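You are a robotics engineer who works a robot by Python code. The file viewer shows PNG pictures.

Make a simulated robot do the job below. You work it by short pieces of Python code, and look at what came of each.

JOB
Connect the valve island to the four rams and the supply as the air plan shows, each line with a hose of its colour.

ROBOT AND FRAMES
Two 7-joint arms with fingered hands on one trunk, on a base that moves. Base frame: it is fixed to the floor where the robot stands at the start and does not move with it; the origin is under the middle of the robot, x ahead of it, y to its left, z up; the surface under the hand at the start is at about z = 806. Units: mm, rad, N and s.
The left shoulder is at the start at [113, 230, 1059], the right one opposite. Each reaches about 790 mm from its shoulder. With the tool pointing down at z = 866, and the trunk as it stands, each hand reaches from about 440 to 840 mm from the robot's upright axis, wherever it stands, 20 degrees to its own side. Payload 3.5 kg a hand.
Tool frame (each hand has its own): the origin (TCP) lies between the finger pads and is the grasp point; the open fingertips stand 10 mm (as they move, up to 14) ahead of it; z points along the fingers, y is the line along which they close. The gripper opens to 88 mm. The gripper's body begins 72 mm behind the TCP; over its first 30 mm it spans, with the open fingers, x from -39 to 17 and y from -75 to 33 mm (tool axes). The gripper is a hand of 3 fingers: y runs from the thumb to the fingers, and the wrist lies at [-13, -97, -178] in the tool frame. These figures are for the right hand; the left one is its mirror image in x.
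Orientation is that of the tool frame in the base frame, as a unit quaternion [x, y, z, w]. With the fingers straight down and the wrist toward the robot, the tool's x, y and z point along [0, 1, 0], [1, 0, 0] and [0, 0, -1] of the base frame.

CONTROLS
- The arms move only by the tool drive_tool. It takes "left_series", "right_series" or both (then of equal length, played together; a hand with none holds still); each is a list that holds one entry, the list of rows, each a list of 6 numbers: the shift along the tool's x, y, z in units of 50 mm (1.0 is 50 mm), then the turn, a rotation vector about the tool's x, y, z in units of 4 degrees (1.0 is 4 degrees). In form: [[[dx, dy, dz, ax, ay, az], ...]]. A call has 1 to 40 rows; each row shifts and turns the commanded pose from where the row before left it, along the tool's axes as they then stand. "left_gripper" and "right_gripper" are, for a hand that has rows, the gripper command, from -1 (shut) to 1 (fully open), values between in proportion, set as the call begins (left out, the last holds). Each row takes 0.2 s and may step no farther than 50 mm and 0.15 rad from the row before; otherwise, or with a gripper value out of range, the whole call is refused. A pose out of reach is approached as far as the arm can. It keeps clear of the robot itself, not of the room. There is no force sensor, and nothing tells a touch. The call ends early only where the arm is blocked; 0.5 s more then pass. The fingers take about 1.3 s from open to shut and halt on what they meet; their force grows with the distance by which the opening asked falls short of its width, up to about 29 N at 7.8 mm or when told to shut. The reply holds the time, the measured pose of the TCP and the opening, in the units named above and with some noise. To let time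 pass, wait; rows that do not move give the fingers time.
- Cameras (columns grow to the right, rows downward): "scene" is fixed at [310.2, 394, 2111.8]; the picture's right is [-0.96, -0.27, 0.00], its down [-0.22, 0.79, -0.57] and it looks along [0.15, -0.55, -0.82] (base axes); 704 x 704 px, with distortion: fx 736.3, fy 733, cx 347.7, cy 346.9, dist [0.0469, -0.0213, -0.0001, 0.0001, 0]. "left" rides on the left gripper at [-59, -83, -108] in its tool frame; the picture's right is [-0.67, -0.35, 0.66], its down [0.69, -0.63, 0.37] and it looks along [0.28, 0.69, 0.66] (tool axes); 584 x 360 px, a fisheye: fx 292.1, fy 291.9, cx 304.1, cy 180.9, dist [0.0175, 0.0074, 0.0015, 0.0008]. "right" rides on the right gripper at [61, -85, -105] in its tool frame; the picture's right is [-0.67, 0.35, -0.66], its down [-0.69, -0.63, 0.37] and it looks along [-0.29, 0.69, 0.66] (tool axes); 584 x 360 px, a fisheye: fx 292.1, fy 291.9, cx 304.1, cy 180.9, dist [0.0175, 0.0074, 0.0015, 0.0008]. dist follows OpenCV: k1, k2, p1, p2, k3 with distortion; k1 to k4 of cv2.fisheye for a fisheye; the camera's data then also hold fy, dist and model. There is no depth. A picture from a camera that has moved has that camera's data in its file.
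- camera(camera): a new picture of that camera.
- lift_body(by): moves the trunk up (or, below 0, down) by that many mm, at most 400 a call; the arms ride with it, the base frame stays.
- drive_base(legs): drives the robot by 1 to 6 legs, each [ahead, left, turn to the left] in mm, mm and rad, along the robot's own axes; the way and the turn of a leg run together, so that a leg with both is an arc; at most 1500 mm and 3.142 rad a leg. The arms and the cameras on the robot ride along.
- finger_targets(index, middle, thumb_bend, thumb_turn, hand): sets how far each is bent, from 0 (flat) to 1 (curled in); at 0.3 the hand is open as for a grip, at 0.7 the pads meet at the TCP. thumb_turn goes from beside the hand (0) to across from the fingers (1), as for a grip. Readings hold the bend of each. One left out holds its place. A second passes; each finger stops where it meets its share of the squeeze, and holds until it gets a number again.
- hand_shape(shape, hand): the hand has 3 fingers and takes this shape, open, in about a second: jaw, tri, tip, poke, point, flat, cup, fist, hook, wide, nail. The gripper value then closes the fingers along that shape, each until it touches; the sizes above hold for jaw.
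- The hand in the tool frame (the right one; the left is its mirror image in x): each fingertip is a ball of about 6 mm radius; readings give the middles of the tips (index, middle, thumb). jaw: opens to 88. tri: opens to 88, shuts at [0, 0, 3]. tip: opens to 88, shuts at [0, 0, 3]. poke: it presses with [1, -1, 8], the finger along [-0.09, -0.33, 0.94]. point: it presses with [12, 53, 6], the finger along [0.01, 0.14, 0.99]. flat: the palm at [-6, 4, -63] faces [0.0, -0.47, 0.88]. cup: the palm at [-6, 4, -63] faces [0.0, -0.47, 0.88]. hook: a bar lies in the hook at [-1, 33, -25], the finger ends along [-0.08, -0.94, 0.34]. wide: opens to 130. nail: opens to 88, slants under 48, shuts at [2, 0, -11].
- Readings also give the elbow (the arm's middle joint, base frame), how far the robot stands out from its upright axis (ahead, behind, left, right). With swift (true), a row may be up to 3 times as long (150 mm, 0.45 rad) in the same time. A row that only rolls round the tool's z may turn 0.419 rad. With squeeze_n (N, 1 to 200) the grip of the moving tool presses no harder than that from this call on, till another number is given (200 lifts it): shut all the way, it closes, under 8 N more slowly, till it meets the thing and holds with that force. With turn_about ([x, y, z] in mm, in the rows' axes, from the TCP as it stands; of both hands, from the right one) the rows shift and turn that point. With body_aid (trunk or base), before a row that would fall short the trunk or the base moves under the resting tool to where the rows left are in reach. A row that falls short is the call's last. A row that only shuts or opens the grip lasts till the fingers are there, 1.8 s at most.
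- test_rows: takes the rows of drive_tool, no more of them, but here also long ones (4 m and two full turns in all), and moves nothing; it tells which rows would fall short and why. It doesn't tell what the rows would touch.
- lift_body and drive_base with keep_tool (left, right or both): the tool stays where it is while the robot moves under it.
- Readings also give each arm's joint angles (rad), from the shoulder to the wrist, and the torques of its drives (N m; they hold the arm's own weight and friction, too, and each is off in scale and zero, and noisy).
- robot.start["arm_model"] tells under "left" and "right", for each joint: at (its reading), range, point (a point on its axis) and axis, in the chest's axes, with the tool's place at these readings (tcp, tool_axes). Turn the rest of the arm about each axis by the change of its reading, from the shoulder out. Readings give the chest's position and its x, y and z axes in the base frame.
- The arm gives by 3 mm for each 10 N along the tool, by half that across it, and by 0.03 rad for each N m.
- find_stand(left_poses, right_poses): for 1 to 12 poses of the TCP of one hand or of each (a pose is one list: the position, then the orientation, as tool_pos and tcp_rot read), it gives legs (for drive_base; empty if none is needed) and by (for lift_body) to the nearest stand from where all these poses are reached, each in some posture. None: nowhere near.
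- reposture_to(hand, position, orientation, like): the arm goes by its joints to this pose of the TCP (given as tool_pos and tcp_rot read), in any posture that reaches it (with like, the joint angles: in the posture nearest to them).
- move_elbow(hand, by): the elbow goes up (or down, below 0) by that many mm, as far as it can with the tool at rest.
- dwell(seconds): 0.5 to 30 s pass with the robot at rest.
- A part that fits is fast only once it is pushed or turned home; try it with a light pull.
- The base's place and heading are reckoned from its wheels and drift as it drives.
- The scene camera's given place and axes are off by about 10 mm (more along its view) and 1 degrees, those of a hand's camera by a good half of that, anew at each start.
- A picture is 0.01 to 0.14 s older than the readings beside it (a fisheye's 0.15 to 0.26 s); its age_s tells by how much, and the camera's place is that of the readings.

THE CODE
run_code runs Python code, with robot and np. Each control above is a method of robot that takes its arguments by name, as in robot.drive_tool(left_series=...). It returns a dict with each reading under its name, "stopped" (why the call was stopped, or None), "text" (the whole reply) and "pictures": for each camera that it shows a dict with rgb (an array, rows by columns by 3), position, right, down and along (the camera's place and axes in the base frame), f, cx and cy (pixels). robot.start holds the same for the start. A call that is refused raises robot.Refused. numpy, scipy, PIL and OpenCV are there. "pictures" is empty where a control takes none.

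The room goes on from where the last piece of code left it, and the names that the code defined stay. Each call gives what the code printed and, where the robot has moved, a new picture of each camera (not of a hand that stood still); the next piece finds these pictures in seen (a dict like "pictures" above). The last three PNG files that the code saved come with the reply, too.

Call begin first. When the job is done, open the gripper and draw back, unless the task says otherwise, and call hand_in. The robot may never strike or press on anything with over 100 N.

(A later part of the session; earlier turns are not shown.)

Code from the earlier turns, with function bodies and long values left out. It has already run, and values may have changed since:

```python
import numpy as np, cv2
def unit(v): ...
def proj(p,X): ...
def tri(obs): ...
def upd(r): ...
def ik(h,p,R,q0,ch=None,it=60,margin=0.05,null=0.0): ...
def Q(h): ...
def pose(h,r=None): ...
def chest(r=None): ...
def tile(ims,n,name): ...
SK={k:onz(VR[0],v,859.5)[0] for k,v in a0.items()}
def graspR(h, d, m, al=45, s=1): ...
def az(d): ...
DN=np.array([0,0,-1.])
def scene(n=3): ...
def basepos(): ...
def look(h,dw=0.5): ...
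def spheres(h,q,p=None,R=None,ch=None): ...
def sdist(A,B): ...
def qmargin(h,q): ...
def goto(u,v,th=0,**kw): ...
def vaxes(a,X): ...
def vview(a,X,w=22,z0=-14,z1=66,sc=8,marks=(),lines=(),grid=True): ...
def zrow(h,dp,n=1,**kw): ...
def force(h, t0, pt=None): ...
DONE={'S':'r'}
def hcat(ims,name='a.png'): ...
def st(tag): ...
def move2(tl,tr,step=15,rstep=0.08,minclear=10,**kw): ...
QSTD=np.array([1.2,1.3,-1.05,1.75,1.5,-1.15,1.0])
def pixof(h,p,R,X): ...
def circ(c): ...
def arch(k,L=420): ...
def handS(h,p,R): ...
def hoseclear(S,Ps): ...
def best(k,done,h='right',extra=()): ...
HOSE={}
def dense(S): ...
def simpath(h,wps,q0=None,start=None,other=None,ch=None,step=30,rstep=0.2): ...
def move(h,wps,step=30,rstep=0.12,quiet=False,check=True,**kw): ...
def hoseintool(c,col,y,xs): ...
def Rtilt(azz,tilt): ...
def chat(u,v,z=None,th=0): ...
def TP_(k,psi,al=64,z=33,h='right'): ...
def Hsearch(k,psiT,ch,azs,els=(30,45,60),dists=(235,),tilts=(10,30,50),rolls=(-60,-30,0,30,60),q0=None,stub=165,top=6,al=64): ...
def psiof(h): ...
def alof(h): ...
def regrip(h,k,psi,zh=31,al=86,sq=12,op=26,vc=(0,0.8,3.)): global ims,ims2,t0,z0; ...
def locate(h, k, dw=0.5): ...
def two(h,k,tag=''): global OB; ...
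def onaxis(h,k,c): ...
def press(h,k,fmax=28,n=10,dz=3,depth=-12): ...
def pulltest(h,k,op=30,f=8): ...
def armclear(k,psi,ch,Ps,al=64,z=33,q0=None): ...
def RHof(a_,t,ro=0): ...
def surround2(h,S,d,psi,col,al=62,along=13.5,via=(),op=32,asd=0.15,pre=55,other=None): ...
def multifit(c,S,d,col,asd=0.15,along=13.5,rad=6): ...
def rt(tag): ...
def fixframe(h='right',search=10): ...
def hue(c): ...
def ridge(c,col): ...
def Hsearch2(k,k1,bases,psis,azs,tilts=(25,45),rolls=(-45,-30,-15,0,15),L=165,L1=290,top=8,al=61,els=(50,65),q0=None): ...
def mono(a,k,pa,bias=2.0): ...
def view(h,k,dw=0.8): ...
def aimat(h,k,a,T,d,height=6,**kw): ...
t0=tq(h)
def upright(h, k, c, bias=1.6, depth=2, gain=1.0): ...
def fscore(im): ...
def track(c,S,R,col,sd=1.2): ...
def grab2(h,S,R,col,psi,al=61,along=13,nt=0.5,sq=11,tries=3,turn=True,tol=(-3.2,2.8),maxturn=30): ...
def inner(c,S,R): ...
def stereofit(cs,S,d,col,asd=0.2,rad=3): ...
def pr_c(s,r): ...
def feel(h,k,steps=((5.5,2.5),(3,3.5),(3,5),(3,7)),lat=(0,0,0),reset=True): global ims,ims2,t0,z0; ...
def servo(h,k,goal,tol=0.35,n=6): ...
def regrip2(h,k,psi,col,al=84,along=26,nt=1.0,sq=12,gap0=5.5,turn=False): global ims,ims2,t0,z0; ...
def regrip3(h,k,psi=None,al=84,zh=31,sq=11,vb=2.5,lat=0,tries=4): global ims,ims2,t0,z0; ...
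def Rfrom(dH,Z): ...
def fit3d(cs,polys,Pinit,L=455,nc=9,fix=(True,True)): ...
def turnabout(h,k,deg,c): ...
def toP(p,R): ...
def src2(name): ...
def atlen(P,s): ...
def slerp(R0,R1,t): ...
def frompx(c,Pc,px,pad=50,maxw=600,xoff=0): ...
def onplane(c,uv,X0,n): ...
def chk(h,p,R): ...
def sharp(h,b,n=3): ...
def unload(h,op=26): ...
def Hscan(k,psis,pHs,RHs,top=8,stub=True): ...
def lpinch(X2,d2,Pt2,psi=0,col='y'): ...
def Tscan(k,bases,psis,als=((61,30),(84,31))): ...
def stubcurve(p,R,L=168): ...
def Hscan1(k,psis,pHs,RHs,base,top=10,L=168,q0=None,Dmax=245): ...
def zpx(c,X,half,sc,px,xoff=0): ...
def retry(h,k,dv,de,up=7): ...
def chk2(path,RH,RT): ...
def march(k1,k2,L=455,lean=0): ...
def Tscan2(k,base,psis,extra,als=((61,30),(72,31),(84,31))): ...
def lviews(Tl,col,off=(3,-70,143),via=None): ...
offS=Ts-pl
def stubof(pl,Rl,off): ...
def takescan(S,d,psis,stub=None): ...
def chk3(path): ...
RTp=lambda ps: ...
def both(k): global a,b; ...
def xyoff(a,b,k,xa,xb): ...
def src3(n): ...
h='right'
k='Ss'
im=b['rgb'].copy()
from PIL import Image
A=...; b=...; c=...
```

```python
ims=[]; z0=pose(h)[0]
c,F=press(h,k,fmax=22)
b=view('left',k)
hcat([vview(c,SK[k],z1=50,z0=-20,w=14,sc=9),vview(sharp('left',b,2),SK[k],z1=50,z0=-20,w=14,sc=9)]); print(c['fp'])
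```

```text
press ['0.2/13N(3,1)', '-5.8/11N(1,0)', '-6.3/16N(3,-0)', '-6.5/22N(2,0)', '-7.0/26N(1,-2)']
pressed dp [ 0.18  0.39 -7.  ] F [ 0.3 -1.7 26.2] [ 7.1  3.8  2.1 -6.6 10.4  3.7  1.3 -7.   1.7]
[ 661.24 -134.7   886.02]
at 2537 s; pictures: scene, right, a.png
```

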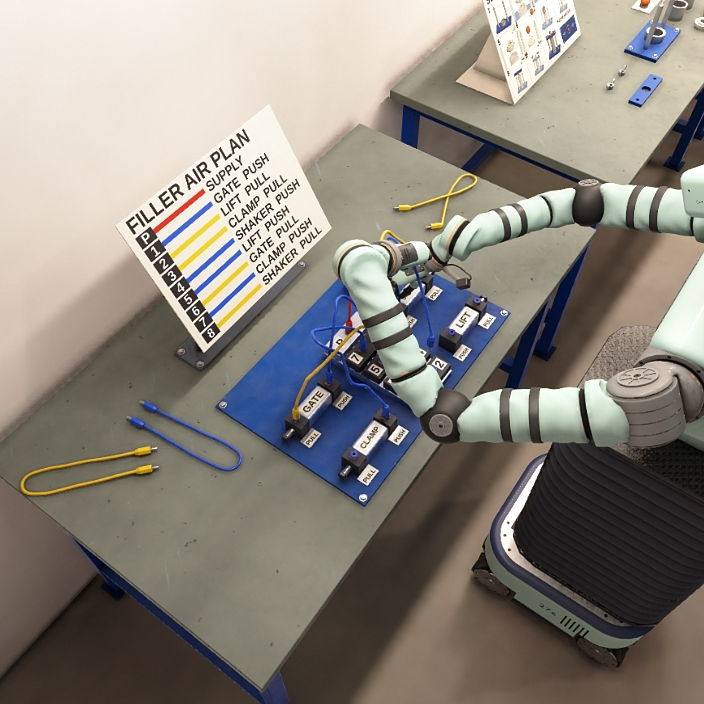

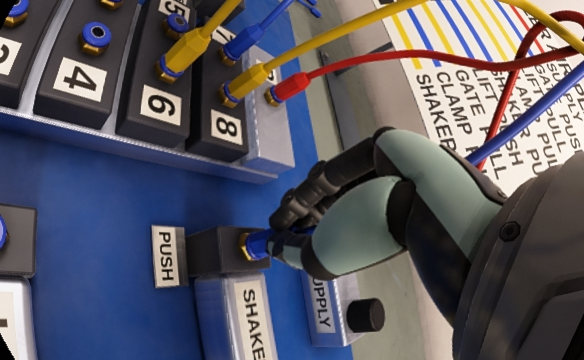

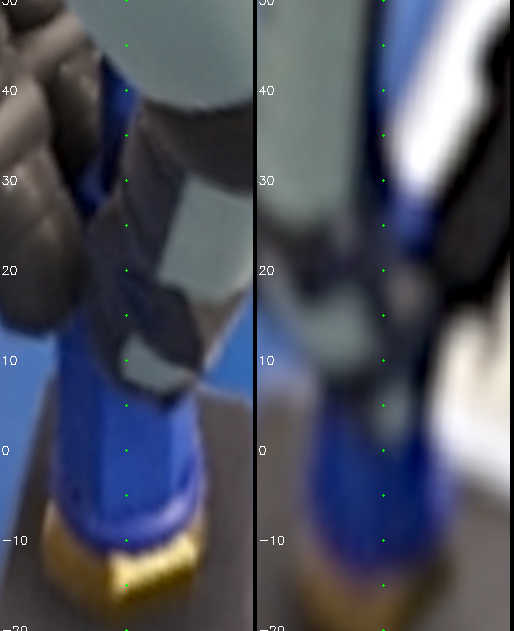

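```python
ims=[]; c,F=pulltest(h,k,f=6); tile(ims,len(ims),'a.png')
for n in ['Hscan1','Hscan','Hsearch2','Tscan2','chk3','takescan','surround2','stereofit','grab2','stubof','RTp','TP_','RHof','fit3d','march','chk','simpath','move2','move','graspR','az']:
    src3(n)
```

```text
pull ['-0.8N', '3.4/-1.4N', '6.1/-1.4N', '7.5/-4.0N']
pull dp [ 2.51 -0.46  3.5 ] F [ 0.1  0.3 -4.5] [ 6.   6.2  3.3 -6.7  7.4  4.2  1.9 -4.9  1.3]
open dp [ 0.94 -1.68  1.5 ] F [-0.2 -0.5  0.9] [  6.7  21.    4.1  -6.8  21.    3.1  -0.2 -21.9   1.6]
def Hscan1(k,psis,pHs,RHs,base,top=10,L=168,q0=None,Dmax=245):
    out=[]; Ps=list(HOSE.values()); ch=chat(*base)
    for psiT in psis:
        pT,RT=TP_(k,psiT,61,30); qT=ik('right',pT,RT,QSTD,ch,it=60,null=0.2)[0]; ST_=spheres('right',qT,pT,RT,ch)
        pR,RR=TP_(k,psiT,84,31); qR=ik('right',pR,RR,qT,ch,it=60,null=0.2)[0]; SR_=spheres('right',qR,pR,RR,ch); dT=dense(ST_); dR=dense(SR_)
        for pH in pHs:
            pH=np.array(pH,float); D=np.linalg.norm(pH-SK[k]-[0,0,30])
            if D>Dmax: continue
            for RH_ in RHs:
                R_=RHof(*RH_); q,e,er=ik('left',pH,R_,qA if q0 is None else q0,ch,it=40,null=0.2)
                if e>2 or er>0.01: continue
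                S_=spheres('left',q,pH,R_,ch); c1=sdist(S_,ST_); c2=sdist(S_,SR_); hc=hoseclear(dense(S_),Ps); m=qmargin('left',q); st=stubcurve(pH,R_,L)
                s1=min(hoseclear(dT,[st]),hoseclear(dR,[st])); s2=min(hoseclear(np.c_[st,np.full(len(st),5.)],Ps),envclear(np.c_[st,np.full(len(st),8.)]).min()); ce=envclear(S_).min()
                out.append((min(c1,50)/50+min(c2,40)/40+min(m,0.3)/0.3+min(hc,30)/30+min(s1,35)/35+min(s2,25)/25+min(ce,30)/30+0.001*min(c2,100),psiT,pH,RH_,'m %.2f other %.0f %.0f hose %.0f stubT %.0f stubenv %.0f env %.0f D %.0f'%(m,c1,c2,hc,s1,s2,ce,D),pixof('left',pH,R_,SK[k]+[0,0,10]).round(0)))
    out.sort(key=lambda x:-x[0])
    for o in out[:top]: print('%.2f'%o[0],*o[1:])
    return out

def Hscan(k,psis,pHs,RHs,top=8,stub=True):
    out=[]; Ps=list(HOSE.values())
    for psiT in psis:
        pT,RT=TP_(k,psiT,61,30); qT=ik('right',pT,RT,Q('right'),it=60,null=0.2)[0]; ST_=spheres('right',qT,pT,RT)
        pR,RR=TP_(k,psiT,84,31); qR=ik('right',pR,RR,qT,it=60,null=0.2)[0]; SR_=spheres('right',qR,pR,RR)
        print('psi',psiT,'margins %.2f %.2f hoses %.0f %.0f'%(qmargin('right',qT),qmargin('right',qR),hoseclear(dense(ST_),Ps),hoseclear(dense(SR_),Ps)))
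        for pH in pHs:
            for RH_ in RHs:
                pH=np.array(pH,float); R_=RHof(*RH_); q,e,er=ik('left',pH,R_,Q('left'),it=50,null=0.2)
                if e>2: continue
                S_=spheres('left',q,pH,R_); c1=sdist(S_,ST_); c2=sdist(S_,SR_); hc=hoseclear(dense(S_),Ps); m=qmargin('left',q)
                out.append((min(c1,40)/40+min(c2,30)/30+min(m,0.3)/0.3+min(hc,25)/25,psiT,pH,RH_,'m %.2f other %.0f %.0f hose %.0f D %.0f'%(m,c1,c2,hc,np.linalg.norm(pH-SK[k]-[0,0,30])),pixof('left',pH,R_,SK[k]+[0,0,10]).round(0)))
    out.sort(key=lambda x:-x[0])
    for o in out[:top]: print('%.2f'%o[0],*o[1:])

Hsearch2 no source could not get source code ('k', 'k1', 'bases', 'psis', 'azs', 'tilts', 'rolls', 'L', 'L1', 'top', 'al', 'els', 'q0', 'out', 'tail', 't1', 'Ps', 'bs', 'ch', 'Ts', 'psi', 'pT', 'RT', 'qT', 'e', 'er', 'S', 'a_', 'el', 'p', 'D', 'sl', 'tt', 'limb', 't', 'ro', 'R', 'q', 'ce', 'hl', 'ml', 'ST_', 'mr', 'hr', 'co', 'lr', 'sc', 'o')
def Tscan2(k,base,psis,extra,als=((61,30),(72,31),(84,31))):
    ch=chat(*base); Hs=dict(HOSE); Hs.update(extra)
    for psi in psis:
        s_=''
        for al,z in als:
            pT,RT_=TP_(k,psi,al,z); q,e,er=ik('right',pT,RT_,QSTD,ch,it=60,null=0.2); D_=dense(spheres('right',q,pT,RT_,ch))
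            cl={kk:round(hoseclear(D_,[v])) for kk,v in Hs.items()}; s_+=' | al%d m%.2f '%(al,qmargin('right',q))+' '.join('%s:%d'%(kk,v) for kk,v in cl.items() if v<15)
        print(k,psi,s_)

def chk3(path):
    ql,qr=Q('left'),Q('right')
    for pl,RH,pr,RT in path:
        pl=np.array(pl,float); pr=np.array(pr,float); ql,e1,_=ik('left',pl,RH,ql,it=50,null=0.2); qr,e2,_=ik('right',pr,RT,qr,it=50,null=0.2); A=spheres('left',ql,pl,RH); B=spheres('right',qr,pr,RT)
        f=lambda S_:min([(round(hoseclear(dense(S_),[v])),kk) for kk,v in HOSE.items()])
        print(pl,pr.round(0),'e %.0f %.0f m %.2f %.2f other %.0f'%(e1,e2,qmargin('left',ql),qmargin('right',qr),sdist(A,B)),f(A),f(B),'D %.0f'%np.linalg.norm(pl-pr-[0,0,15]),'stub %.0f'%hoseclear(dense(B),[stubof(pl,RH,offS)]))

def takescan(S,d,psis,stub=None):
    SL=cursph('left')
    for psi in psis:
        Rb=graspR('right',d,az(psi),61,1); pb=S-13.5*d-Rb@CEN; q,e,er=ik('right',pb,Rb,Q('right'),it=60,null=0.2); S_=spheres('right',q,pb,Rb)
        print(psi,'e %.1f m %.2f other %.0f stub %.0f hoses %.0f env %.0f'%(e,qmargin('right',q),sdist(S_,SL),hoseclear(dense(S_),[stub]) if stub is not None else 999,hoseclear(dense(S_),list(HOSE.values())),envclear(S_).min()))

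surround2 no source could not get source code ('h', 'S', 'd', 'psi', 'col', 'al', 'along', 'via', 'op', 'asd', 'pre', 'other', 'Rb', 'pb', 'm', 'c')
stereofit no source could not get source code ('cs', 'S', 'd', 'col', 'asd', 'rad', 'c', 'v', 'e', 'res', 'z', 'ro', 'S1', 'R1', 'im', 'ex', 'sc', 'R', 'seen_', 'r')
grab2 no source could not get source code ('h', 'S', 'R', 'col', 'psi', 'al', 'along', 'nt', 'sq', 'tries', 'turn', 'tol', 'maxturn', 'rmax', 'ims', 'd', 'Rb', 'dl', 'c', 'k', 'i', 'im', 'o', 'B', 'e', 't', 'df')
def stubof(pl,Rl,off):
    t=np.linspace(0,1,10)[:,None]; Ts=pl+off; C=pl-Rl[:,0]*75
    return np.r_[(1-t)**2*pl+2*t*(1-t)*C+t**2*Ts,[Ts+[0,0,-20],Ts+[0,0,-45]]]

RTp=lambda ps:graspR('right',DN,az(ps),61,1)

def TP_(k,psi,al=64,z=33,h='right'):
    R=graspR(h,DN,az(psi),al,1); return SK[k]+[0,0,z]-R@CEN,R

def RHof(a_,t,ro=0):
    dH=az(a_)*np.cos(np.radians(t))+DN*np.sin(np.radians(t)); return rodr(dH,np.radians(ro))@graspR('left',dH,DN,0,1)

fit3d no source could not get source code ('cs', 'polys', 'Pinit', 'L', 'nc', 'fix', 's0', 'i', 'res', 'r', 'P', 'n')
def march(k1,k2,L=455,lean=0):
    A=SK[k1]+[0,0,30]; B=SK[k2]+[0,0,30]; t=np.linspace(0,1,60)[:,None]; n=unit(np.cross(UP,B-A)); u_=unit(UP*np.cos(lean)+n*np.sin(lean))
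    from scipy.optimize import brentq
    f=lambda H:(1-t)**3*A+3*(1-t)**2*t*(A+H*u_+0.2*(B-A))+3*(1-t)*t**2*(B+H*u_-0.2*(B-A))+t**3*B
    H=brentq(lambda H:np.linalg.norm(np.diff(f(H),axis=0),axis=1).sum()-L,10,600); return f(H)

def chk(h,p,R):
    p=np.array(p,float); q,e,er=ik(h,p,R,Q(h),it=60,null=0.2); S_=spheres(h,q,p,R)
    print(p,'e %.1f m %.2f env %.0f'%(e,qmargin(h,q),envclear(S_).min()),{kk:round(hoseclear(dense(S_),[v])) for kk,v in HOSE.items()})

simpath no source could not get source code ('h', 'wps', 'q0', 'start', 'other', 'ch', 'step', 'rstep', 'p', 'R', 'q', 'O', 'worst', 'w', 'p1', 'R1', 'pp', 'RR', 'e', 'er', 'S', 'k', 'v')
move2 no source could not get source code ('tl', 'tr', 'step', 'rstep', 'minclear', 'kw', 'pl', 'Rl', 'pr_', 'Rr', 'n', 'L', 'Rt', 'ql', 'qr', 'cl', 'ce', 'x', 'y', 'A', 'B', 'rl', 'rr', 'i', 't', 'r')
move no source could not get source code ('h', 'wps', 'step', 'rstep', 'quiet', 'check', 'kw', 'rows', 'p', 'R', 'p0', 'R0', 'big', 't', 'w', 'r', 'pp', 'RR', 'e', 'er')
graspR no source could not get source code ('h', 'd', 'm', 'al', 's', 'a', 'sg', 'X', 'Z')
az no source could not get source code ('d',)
at 2546 s; pictures: scene, right, a.png
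```

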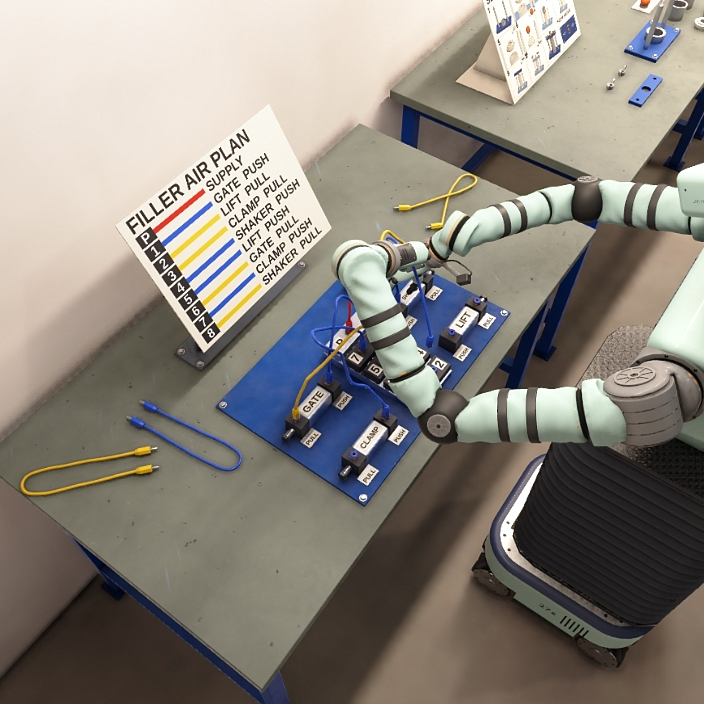

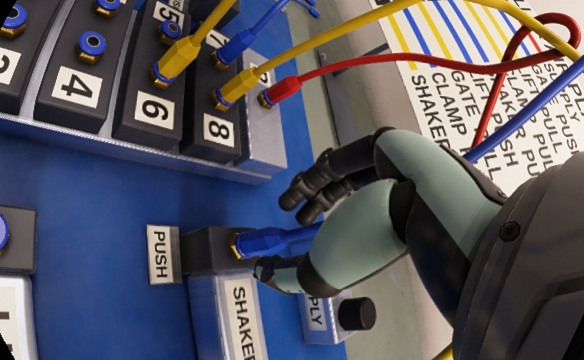

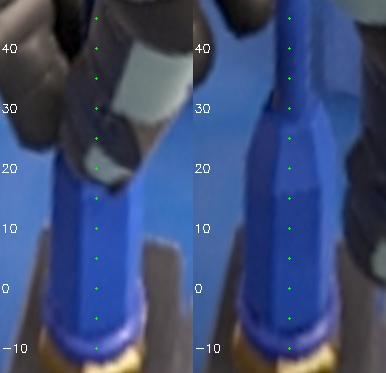

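```python
DONE['Ss']='b'
p,R=pose('right'); pl,Rl=pose('left')
R1=graspR(h,DN,az(-42),66,1); p1=SK[k]+[0,0,36]-az(-42)*30
R2=graspR(h,DN,az(-35),55,1); p2=SK[k]+[0,0,40]-az(-35)*42
chk3([(pl,Rl,p1,R1),(pl,Rl,p2,R2)]); chk(h,p1,R1); chk(h,p2,R2)
print(base if 'base' in globals() else None); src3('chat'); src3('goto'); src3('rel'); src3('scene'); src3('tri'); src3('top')
```

```text
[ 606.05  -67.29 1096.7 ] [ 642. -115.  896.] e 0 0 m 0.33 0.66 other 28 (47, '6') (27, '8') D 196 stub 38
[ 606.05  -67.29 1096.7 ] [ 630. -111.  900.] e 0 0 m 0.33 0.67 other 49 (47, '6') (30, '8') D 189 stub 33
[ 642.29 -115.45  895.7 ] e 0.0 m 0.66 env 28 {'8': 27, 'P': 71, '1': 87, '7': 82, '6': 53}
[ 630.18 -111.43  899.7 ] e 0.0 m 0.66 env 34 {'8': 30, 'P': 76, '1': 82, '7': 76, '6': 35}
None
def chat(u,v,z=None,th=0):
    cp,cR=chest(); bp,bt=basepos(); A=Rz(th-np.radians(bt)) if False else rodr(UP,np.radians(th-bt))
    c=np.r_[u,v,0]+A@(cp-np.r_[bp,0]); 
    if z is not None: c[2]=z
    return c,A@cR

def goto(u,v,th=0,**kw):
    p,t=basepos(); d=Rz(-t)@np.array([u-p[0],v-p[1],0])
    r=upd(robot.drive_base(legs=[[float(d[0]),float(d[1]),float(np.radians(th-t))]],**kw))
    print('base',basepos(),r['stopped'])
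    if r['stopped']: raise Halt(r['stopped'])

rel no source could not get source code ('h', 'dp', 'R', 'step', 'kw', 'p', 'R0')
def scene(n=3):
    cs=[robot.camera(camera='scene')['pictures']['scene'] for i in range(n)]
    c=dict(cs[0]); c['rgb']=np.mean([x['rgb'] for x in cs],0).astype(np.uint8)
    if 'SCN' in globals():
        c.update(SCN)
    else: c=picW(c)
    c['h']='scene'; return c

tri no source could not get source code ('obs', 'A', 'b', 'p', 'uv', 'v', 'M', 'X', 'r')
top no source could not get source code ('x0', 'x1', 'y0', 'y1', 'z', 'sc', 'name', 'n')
at 2546 s; pictures: none, as the robot has not moved
```

```python
move(h,[(p+[-14,12,3],R),(p1,R1),(p2,R2)],step=8,rstep=0.07)
c=locate(h,k,0.6); s=scene(2); b=view('left',k)
hcat([vview(c,SK[k],z1=40,z0=-16,w=13,sc=11)])
Image.fromarray(cv2.resize(b['rgb'],None,fx=2,fy=2,interpolation=cv2.INTER_CUBIC)).save('b.png')
print(basepos(),chest()[0],Q('left'),Q('right'))
```

```text
right at [ 629.7  -110.14  900.7 ] err [-0.47  1.29  1.  ] rot 0.2 w 29.4 margin 0.66
(array([  61.1 , -198.75]), np.float64(-0.19877692523292534)) [  73.45 -196.09 1162.4 ] [ 1.08  0.65 -0.15  1.4   2.52 -2.04 -0.89] [ 1.35  0.26 -1.23  1.42  0.82 -1.41  0.78]
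at 2551 s; pictures: scene, right, a.png, b.png
```

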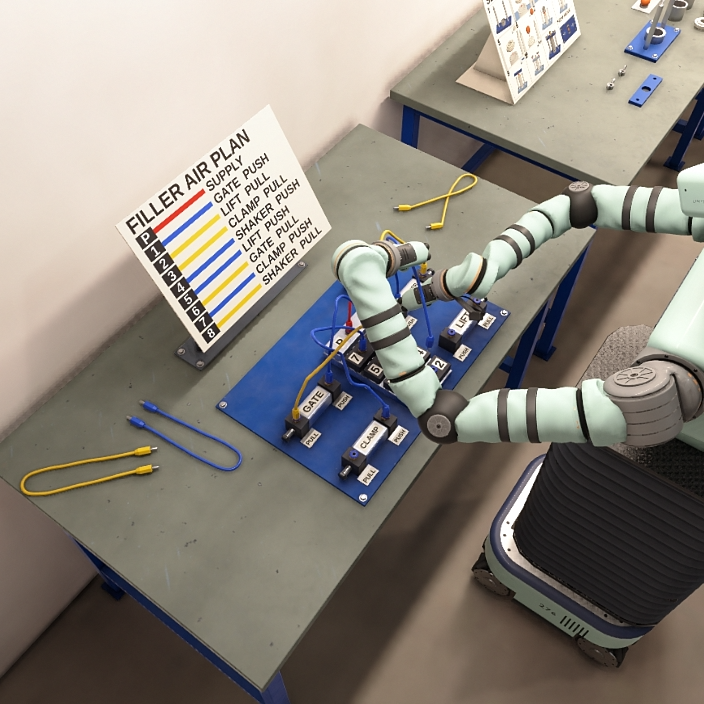

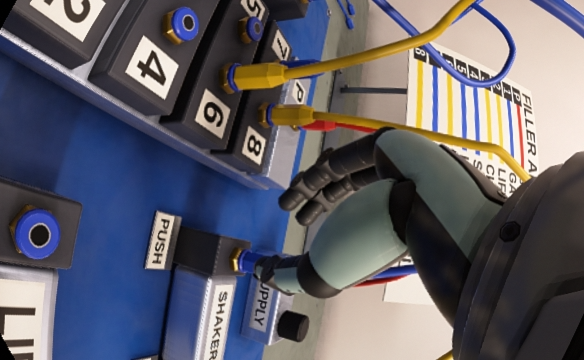

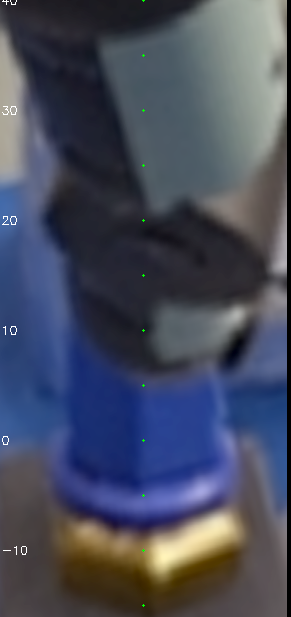

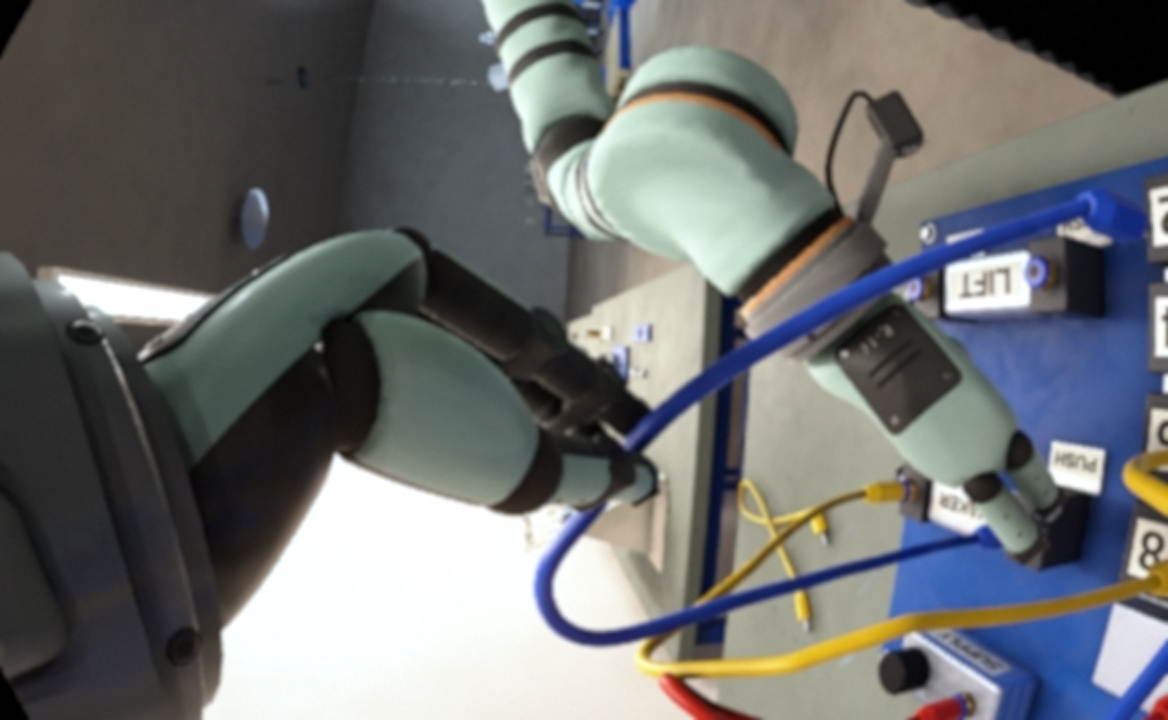

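```python
for bs in [(61,-199),(60,-130),(60,-60)]:
    print(bs); Tscan2('4',bs,[-30,-40,-50,-60,-70],{})
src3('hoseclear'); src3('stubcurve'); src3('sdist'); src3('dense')
```

```text
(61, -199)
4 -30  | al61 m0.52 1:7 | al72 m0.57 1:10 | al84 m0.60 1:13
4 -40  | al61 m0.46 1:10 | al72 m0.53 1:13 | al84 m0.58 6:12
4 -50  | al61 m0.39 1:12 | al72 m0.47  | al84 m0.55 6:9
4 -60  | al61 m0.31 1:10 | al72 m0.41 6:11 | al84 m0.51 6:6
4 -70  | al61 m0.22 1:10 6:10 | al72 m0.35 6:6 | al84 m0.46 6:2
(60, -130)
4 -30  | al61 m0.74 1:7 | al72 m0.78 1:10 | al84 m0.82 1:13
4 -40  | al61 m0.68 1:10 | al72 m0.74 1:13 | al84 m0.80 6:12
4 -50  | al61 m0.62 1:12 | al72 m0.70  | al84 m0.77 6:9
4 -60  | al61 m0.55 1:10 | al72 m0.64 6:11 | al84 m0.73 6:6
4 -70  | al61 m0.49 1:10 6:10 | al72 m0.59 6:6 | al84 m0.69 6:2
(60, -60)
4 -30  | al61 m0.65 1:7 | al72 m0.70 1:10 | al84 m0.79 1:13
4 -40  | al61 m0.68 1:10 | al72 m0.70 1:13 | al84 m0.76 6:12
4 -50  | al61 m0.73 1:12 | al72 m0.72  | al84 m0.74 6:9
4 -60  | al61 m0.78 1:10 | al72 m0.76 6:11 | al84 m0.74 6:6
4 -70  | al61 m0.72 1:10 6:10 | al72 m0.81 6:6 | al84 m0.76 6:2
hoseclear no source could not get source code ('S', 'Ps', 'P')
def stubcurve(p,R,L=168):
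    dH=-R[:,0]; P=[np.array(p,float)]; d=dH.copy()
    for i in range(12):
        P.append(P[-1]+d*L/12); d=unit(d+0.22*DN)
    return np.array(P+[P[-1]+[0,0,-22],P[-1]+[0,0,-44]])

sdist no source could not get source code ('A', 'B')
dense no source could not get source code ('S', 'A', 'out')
at 2551 s; pictures: none, as the robot has not moved
```

```python
def Hscan3(k,psis,pHs,RHs,base,top=8,Dmax=150,k1=None):
    out=[]; Ps=list(HOSE.values()); ch=chat(*base)
    for psiT in psis:
        pT,RT=TP_(k,psiT,61,30); qT=ik('right',pT,RT,QSTD,ch,it=60,null=0.2)[0]; ST_=spheres('right',qT,pT,RT,ch)
        pR,RR=TP_(k,psiT,84,31); qR=ik('right',pR,RR,qT,ch,it=60,null=0.2)[0]; SR_=spheres('right',qR,pR,RR,ch)
        for pH in pHs:
            pH=np.array(pH,float); D=np.linalg.norm(pH-SK[k]-[0,0,30])
            if D>Dmax: continue
            for RH_ in RHs:
                R_=RHof(*RH_); q,e,er=ik('left',pH,R_,Q('left'),ch,it=40,null=0.2)
                if e>2 or er>0.01: continue
                S_=spheres('left',q,pH,R_,ch); c1=sdist(S_,ST_); c2=sdist(S_,SR_); dS=dense(S_); hc=min([(round(hoseclear(dS,[v])),kk) for kk,v in HOSE.items()]); m=qmargin('left',q)
                out.append((min(c1,40)/40+min(c2,30)/30+min(m,0.3)/0.3+min(hc[0],25)/25+0.002*min(c2,80),psiT,pH,RH_,'m %.2f other %.0f %.0f D %.0f D1 %.0f'%(m,c1,c2,D,np.linalg.norm(pH-SK[k1]-[0,0,30]) if k1 else 0),hc,pixof('left',pH,R_,SK[k]+[0,0,10]).round(0)))
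    out.sort(key=lambda x:-x[0])
    for o in out[:top]: print('%.2f'%o[0],*o[1:])
import itertools,time
t_=time.time()
pHs=[(u,v,z) for u in (600,615,630) for v in (-60,-80,-100) for z in (995,1015)]
for bs in [(61,-199),(60,-130)]:
    print(bs); Hscan3('4',[-50],pHs,[(150,30,0),(150,35,18),(135,30,10),(150,20,15)],bs,k1='Ss',top=6)
print(time.time()-t_)
```

```text
(61, -199)
3.74 -50 [ 615. -100.  995.] (150, 30, 0) m 0.78 other 41 21 D 139 D1 122 (28, '8') [550. 133.]
3.60 -50 [ 600. -100. 1015.] (150, 20, 15) m 0.39 other 53 26 D 149 D1 145 (17, '6') [568. 209.]
3.59 -50 [ 630. -100.  995.] (150, 30, 0) m 0.78 other 43 33 D 146 D1 116 (13, '8') [551. 107.]
3.47 -50 [ 600. -100. 1015.] (150, 30, 0) m 0.74 other 45 13 D 149 D1 145 (38, '8') [556. 159.]
3.47 -50 [ 615.  -80. 1015.] (150, 30, 0) m 0.70 other 61 21 D 146 D1 146 (18, '8') [532. 133.]
3.42 -50 [ 615.  -60. 1015.] (150, 30, 0) m 0.66 other 59 17 D 140 D1 154 (20, '8') [507. 132.]
(60, -130)
3.74 -50 [ 615. -100.  995.] (150, 30, 0) m 0.86 other 43 21 D 139 D1 122 (28, '8') [550. 133.]
3.60 -50 [ 600. -100. 1015.] (150, 20, 15) m 0.54 other 67 26 D 149 D1 145 (17, '6') [568. 209.]
3.59 -50 [ 630. -100.  995.] (150, 30, 0) m 0.84 other 54 33 D 146 D1 116 (13, '8') [551. 107.]
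3.47 -50 [ 600. -100. 1015.] (150, 30, 0) m 0.87 other 45 13 D 149 D1 145 (38, '8') [556. 159.]
3.47 -50 [ 615.  -80. 1015.] (150, 30, 0) m 0.84 other 65 21 D 146 D1 146 (18, '8') [532. 133.]
3.42 -50 [ 615.  -60. 1015.] (150, 30, 0) m 0.80 other 59 17 D 140 D1 154 (20, '8') [507. 132.]
2.8833799362182617
at 2551 s; pictures: none, as the robot has not moved
```

```python
pl,Rl=pose('left'); p,R=pose('right')
path=[(pl,Rl,(600,-140,925),RTp(-35)),(pl,Rl,(560,-165,940),RTp(-30)),(pl,Rl,(500,-170,950),RTp(-30)),(pl,Rl,(450,-150,960),RTp(-40))]
chk3(path)
for w in path: chk('right',w[2],w[3])
```

```text
[ 605.95  -67.01 1096.8 ] [ 600. -140.  925.] e 0 0 m 0.33 0.81 other 60 (47, '6') (63, '8') D 173 stub 63
[ 605.95  -67.01 1096.8 ] [ 560. -165.  940.] e 0 0 m 0.33 0.62 other 95 (47, '6') (103, '6') D 178 stub 70
[ 605.95  -67.01 1096.8 ] [ 500. -170.  950.] e 0 0 m 0.33 0.40 other 121 (47, '6') (138, '6') D 198 stub 84
[ 605.95  -67.01 1096.8 ] [ 450. -150.  960.] e 0 0 m 0.33 0.35 other 141 (47, '6') (141, '1') D 215 stub 88
[ 600. -140.  925.] e 0.0 m 0.81 env 62 {'8': 63, 'P': 117, '1': 118, '7': 117, '6': 70}
[ 560. -165.  940.] e 0.0 m 0.62 env 69 {'8': 105, 'P': 164, '1': 148, '7': 160, '6': 103}
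[ 500. -170.  950.] e 0.0 m 0.40 env 79 {'8': 155, 'P': 215, '1': 146, '7': 201, '6': 138}
[ 450. -150.  960.] e 0.0 m 0.35 env 97 {'8': 186, 'P': 247, '1': 141, '7': 225, '6': 160}
at 2551 s; pictures: none, as the robot has not moved
```

```python
move(h,[(np.array(w[2],float),w[3]) for w in path[:3]],step=14,rstep=0.08)
goto(60,-130,keep_tool='both')
print(pose('left'),pose('right')[0],Q('left'),Q('right'))
try: print(fixframe('right'))
except Exception as e: print('ff',e)
```

```text
right at [ 499.8  -171.13  949.9 ] err [-0.2  -1.13 -0.1 ] rot 0.2 w 29.4 margin 0.39
base (array([  58.35, -137.17]), np.float64(0.20229353135865127)) None
(array([ 605.48,  -69.21, 1096.1 ]), array([[ 0.72, -0.6 ,  0.34],
       [-0.38, -0.76, -0.53],
       [ 0.57,  0.25, -0.78]])) [ 500.47 -173.23  949.6 ] [ 1.13  0.52 -0.21  1.41  2.35 -1.93 -0.88] [ 1.19  0.79 -1.12  2.27  1.07 -1.67  0.96]
right refine [('2', 0.89), ('3', 0.8), ('4', 0.85), ('Ls', 0.92), ('Ll', 0.92)] [ 0.17 -1.09  0.33] 0.26
frame moved by [ 0.17 -1.09  0.  ]
{'position': array([ 364.72, -195.05, 1025.55]), 'right': array([0.41, 0.17, 0.9 ]), 'down': array([ 0.36, -0.93,  0.01]), 'along': array([ 0.84,  0.32, -0.44]), 'f': 292.1, 'cx': 304.1, 'cy': 180.9, 'fy': 291.9, 'dist': array([0.02, 0.01, 0.  , 0.  ]), 'model': 'fisheye', 'age_s': 0.176, 'rgb': array([[[  1,   0,   0],
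        [  1,   0,   0],
        [  1,   0,   0],
        ...,
        [239, 249, 236],
        [242, 252, 240],
        [242, 252, 239]],

       [[  1,   0,   0],
        [  0,   0,   0],
        [  0,   0,   0],
        ...,
        [237, 247, 234],
        [240, 251, 238],
        [243, 254, 240]],

       [[  1,   0,   0],
        [  0,   0,   0],
        [  0,   0,   0],
        ...,
        [236, 246, 233],
        [238, 248, 235],
        [238, 249, 235]],

       ...,

       [[  0,   0,   0],
        [  0,   0,   0],
        [  0,   0,   0],
        ...,
        [ 14,  12,  11],
        [ 16,  13,  12],
        [ 17,  13,  12]],

       [[  0,   0,   0],
        [  0,   0,   0],
        [  0,   0,   0],
        ...,
        [ 15,  12,  11],
        [ 14,  12,  10],
        [ 17,  13,  12]],

       [[  0,   0,   1],
        [  0,   0,   0],
        [  0,   0,   0],
        ...,
        [ 15,  12,  11],
        [ 15,  13,  11],
        [ 17,  14,  13]]], shape=(360, 584, 3), dtype=uint8), 'tp': array([ 500.48, -173.55,  949.7 ]), 'tR': array([[-0.76,  0.5 ,  0.42],
       [ 0.43,  0.87, -0.24],
       [-0.49,  0.  , -0.87]]), 'tag': '', 'h': 'right', 'q': array([ 1.19,  0.79, -1.12,  2.27,  1.07, -1.67,  0.96]), 'tips': array([[  6.7,  21. ,   4.1],
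       [ -6.8,  21. ,   3.1],
       [ -0.2, -21.9,   1.6]]), 'id': 951, 'raw': {'position': array([ 367.74, -194.64, 1011.3 ]), 'right': array([0.41, 0.17, 0.9 ]), 'down': array([ 0.36, -0.93,  0.01]), 'along': array([ 0.84,  0.32, -0.44]), 'f': 292.1, 'cx': 304.1, 'cy': 180.9, 'fy': 291.9, 'dist': array([0.02, 0.01, 0.  , 0.  ]), 'model': 'fisheye', 'age_s': 0.176, 'rgb': array([[[  1,   0,   0],
        [  1,   0,   0],
        [  1,   0,   0],
        ...,
        [239, 249, 236],
        [242, 252, 240],
        [242, 252, 239]],

       [[  1,   0,   0],
        [  0,   0,   0],
        [  0,   0,   0],
        ...,
        [237, 247, 234],
        [240, 251, 238],
        [243, 254, 240]],

       [[  1,   0,   0],
        [  0,   0,   0],
        [  0,   0,   0],
        ...,
        [236, 246, 233],
        [238, 248, 235],
        [238, 249, 235]],

       ...,

       [[  0,   0,   0],
        [  0,   0,   0],
        [  0,   0,   0],
        ...,
        [ 14,  12,  11],
        [ 16,  13,  12],
        [ 17,  13,  12]],

       [[  0,   0,   0],
        [  0,   0,   0],
        [  0,   0,   0],
        ...,
        [ 15,  12,  11],
        [ 14,  12,  10],
        [ 17,  13,  12]],

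       [[  0,   0,   1],
        [  0,   0,   0],
        [  0,   0,   0],
        ...,
        [ 15,  12,  11],
        [ 15,  13,  11],
        [ 17,  14,  13]]], shape=(360, 584, 3), dtype=uint8), 'tp': array([ 500.48, -173.55,  949.7 ]), 'tR': array([[-0.76,  0.5 ,  0.42],
       [ 0.43,  0.87, -0.24],
       [-0.49,  0.  , -0.87]]), 'tag': '', 'h': 'right', 'q': array([ 1.19,  0.79, -1.12,  2.27,  1.07, -1.67,  0.96]), 'tips': array([[  6.7,  21. ,   4.1],
       [ -6.8,  21. ,   3.1],
       [ -0.2, -21.9,   1.6]]), 'id': 951}, 'fp': array([ 500.69, -174.98,  949.9 ]), 'fR': array([[-0.76,  0.5 ,  0.42],
       [ 0.44,  0.87, -0.24],
       [-0.49,  0.  , -0.87]]), 'used': ['2', '3', '4', 'Ls', 'Ll']}
at 2557 s; pictures: scene, right
```

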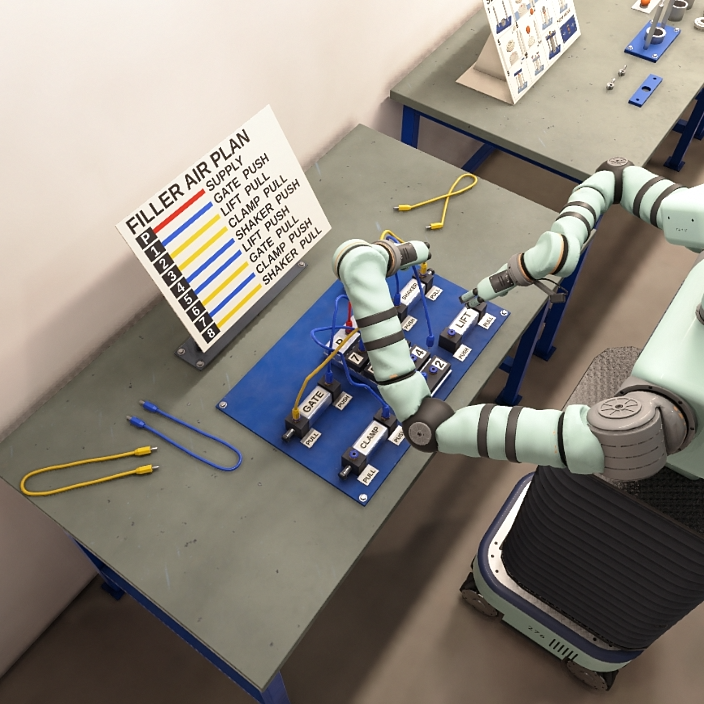

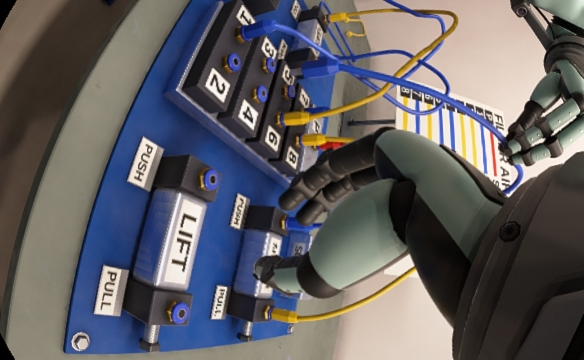

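```python
pl,Rl=pose('left'); pH=np.array([612,-108,1106.])
S_=pH+offS+[0,0,-30]
pre=S_+[0,0,13.5]-az(-48)*45
path=[(pl,Rl,(450,-150,960),RTp(-35)),(pH,Rl,(445,-100,965),RTp(-45)),(pH,Rl,(470,-60,960),RTp(-48)),(pH,Rl,pre,RTp(-48)),(pH,Rl,S_+[0,0,13.5],RTp(-48))]
chk3(path); print(np.linalg.norm(pH-SK['Ss']-[0,0,30]))
```

```text
[ 605.7   -70.71 1096.1 ] [ 450. -150.  960.] e 0 0 m 0.50 0.15 other 142 (47, '6') (141, '1') D 213 stub 86
[ 612. -108. 1106.] [ 445. -100.  965.] e 0 0 m 0.58 0.32 other 149 (39, '8') (111, '1') D 209 stub 54
[ 612. -108. 1106.] [470. -60. 960.] e 0 0 m 0.58 0.53 other 111 (39, '8') (75, '1') D 199 stub 43
[ 612. -108. 1106.] [501. -44. 947.] e 0 0 m 0.58 0.68 other 101 (39, '8') (54, '1') D 192 stub 37
[ 612. -108. 1106.] [531. -78. 947.] e 0 0 m 0.58 0.66 other 93 (39, '8') (50, '6') D 168 stub 10
224.29310225523523
at 2557 s; pictures: none, as the robot has not moved
```

```python
move(h,[(np.array([472,-130,960.]),RTp(-38)),(np.array([458,-85,965.]),RTp(-45))],step=14,rstep=0.08)
move2((pH,Rl),(np.array([474,-45,955.]),RTp(-48)),step=8)
upd(robot.dwell(seconds=1.5))
a=look('right'); b=look('left'); s=scene(2)
Image.fromarray(cv2.resize(a['rgb'],None,fx=2,fy=2,interpolation=cv2.INTER_CUBIC)).save('a.png')
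Image.fromarray(cv2.resize(b['rgb'],None,fx=2,fy=2,interpolation=cv2.INTER_CUBIC)).save('b.png')
Tt=pose('left')[0]+offS; print(proj(a,Tt[None])*2,proj(b,Tt[None])*2)
```

```text
right at [456.71 -83.31 964.9 ] err [-1.29  1.69 -0.1 ] rot 0.3 w 29.4 margin 0.39
move2 clear 99 99 [ 0.79 -0.6  -0.4 ] [ 0.59  0.08 -0.4 ]
[[670.93 544.86]] [[1073.86  209.01]]
at 2564 s; pictures: scene, right, left, a.png, b.png
```

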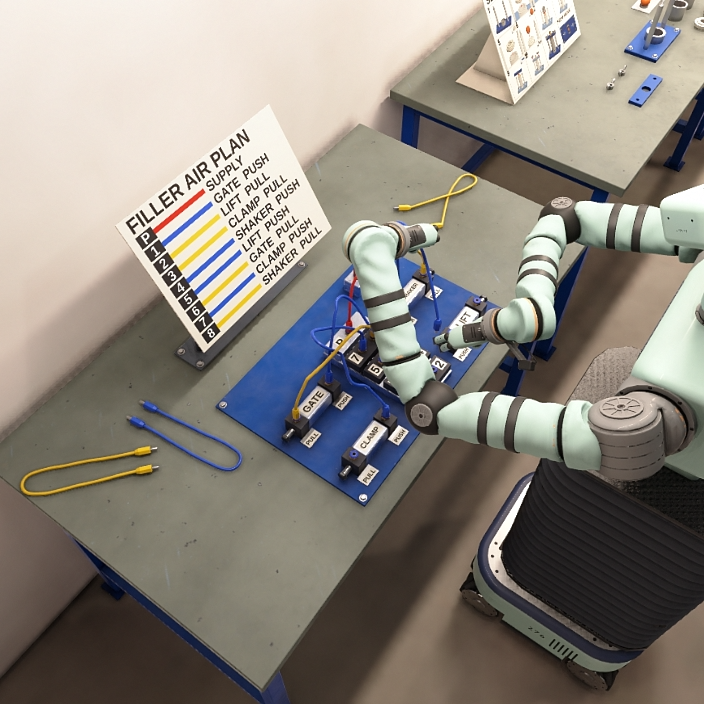

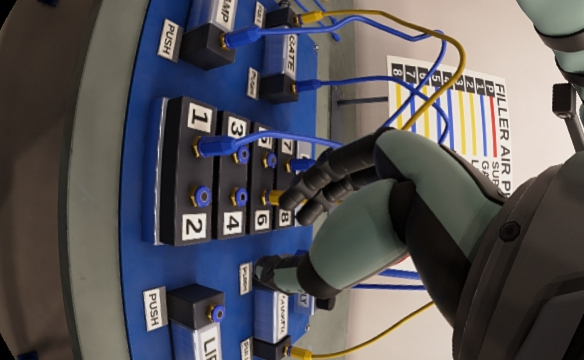

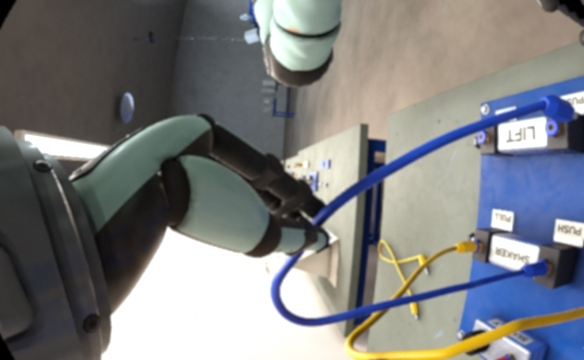

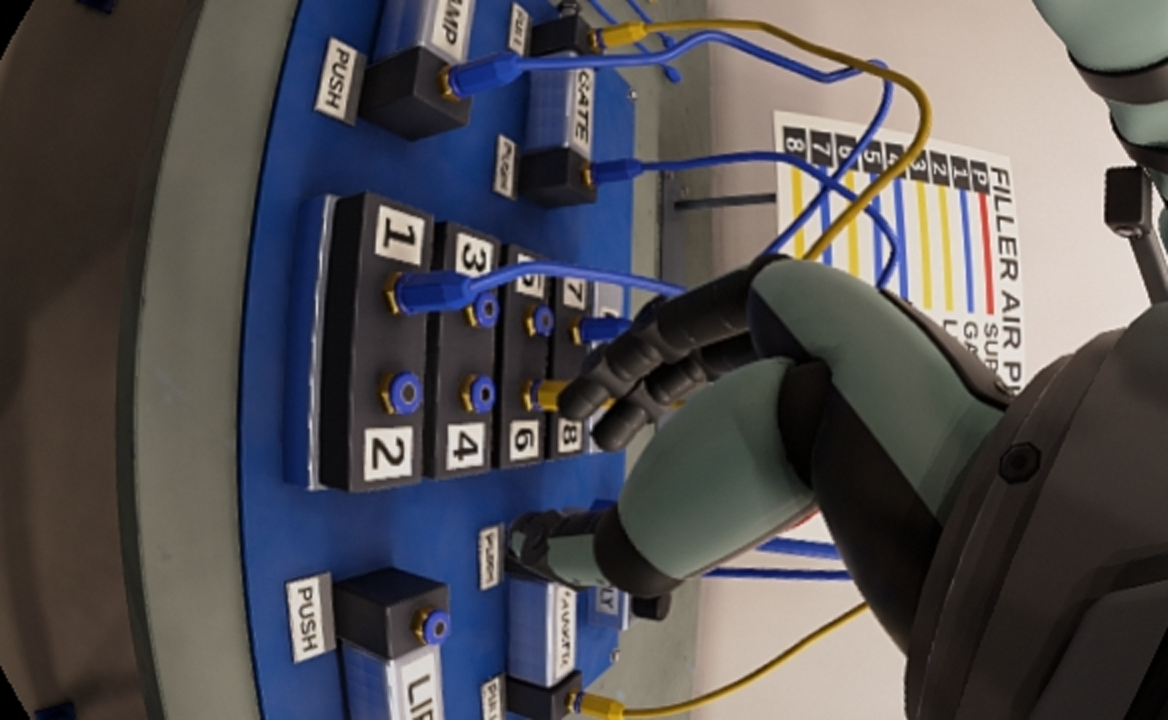

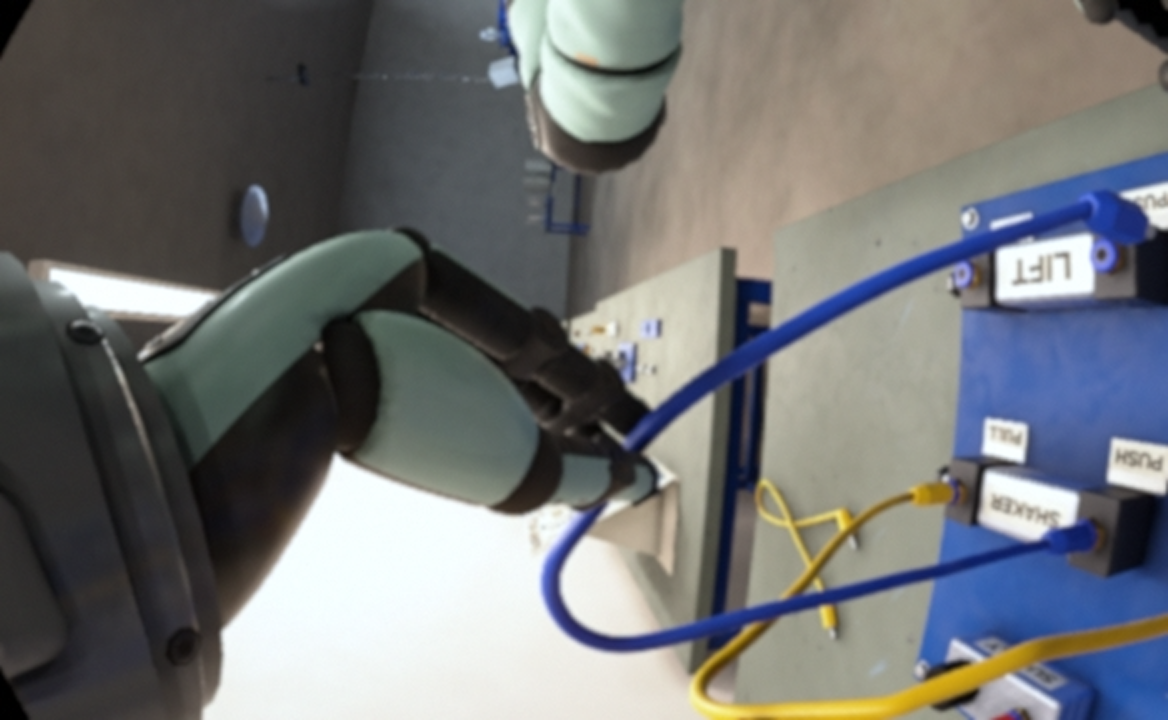

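```python
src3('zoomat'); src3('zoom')
import inspect
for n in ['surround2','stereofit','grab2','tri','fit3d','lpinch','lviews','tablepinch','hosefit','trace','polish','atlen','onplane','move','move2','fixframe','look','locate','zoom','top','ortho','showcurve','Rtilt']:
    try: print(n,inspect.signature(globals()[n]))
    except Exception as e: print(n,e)
im=s['rgb'][290:350,407:467]; Image.fromarray(cv2.resize(im,None,fx=10,fy=10,interpolation=cv2.INTER_CUBIC)).save('a.png'); print(proj(s,Tt[None]))
```

```text
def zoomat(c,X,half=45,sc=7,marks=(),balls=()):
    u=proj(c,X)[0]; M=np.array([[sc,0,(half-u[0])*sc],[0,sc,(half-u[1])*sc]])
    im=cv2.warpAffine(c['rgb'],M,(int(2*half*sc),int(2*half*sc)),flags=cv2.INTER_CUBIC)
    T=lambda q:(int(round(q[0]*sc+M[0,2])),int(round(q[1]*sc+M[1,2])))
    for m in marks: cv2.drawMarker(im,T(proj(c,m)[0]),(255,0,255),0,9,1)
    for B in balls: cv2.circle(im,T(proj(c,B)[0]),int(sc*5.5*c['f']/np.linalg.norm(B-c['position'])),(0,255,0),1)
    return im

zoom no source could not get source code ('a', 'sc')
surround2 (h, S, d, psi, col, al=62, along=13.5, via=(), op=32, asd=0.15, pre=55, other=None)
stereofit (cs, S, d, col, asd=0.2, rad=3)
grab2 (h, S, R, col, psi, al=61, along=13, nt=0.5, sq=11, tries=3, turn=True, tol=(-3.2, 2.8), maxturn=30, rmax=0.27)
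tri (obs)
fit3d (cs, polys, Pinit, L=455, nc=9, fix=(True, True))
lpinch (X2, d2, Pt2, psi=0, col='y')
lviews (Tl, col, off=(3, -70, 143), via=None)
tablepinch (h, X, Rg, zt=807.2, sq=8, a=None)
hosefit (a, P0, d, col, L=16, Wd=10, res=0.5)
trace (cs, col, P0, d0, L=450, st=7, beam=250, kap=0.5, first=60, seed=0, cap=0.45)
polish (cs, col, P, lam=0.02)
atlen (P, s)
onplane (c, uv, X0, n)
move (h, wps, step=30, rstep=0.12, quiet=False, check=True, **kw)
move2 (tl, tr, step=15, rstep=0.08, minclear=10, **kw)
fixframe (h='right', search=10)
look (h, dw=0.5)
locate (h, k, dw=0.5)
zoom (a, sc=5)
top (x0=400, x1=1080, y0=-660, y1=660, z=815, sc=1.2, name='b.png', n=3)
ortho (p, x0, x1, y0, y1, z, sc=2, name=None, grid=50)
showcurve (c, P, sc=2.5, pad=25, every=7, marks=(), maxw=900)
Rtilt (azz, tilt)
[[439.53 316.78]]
at 2564 s; pictures: a.png
```

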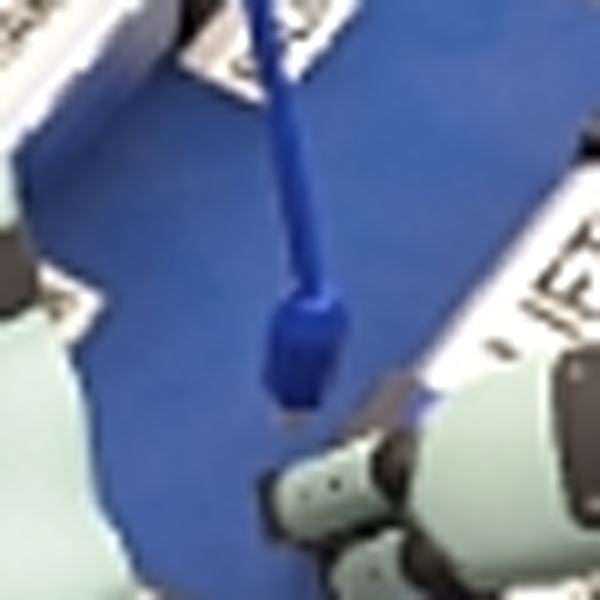

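```python
Tt,e=tri([(b,(1093/2,208/2)),(s,(407+31.0-0.45,290+30.0-0.45))]); print(Tt,e)
Tn,e=tri([(b,(1140/2,228/2)),(s,(407+29.5-0.45,290+39.5-0.45))]); print(Tn,e,unit(Tn-Tt))
d=unit(np.array([-0.12,0.06,-1])); S=Tt+30*d
takescan(S,d,[-40,-50,-60])
```

```text
[532.56 -71.81 961.1 ] [ 0.03  0.    0.05 -0.08]
[532.84 -72.48 928.29] [-0.01 -0.   -0.02  0.02] [ 0.01 -0.02 -1.  ]
-40 e 0.0 m 0.67 other 77 stub 999 hoses 48 env 74
-50 e 0.0 m 0.72 other 79 stub 999 hoses 44 env 73
-60 e 0.0 m 0.76 other 80 stub 999 hoses 42 env 73
at 2564 s; pictures: none, as the robot has not moved
```

```python
d=unit(np.array([-0.04,0.02,-1])); S=Tt+30*d
a=surround2('right',S,d,-50,'b',pre=40)
print(type(a))
```

```text
plug [536.56 -73.1  931.03] [-0. -0. -1.] n,y,along [-7.46  3.6   1.04] d tool [0.44 0.01 0.9 ] rms 0.21 [90] roll 4 [70, 21, 44, 30, 71]
<class 'tuple'>
at 2567 s; pictures: scene, right, a.png
```

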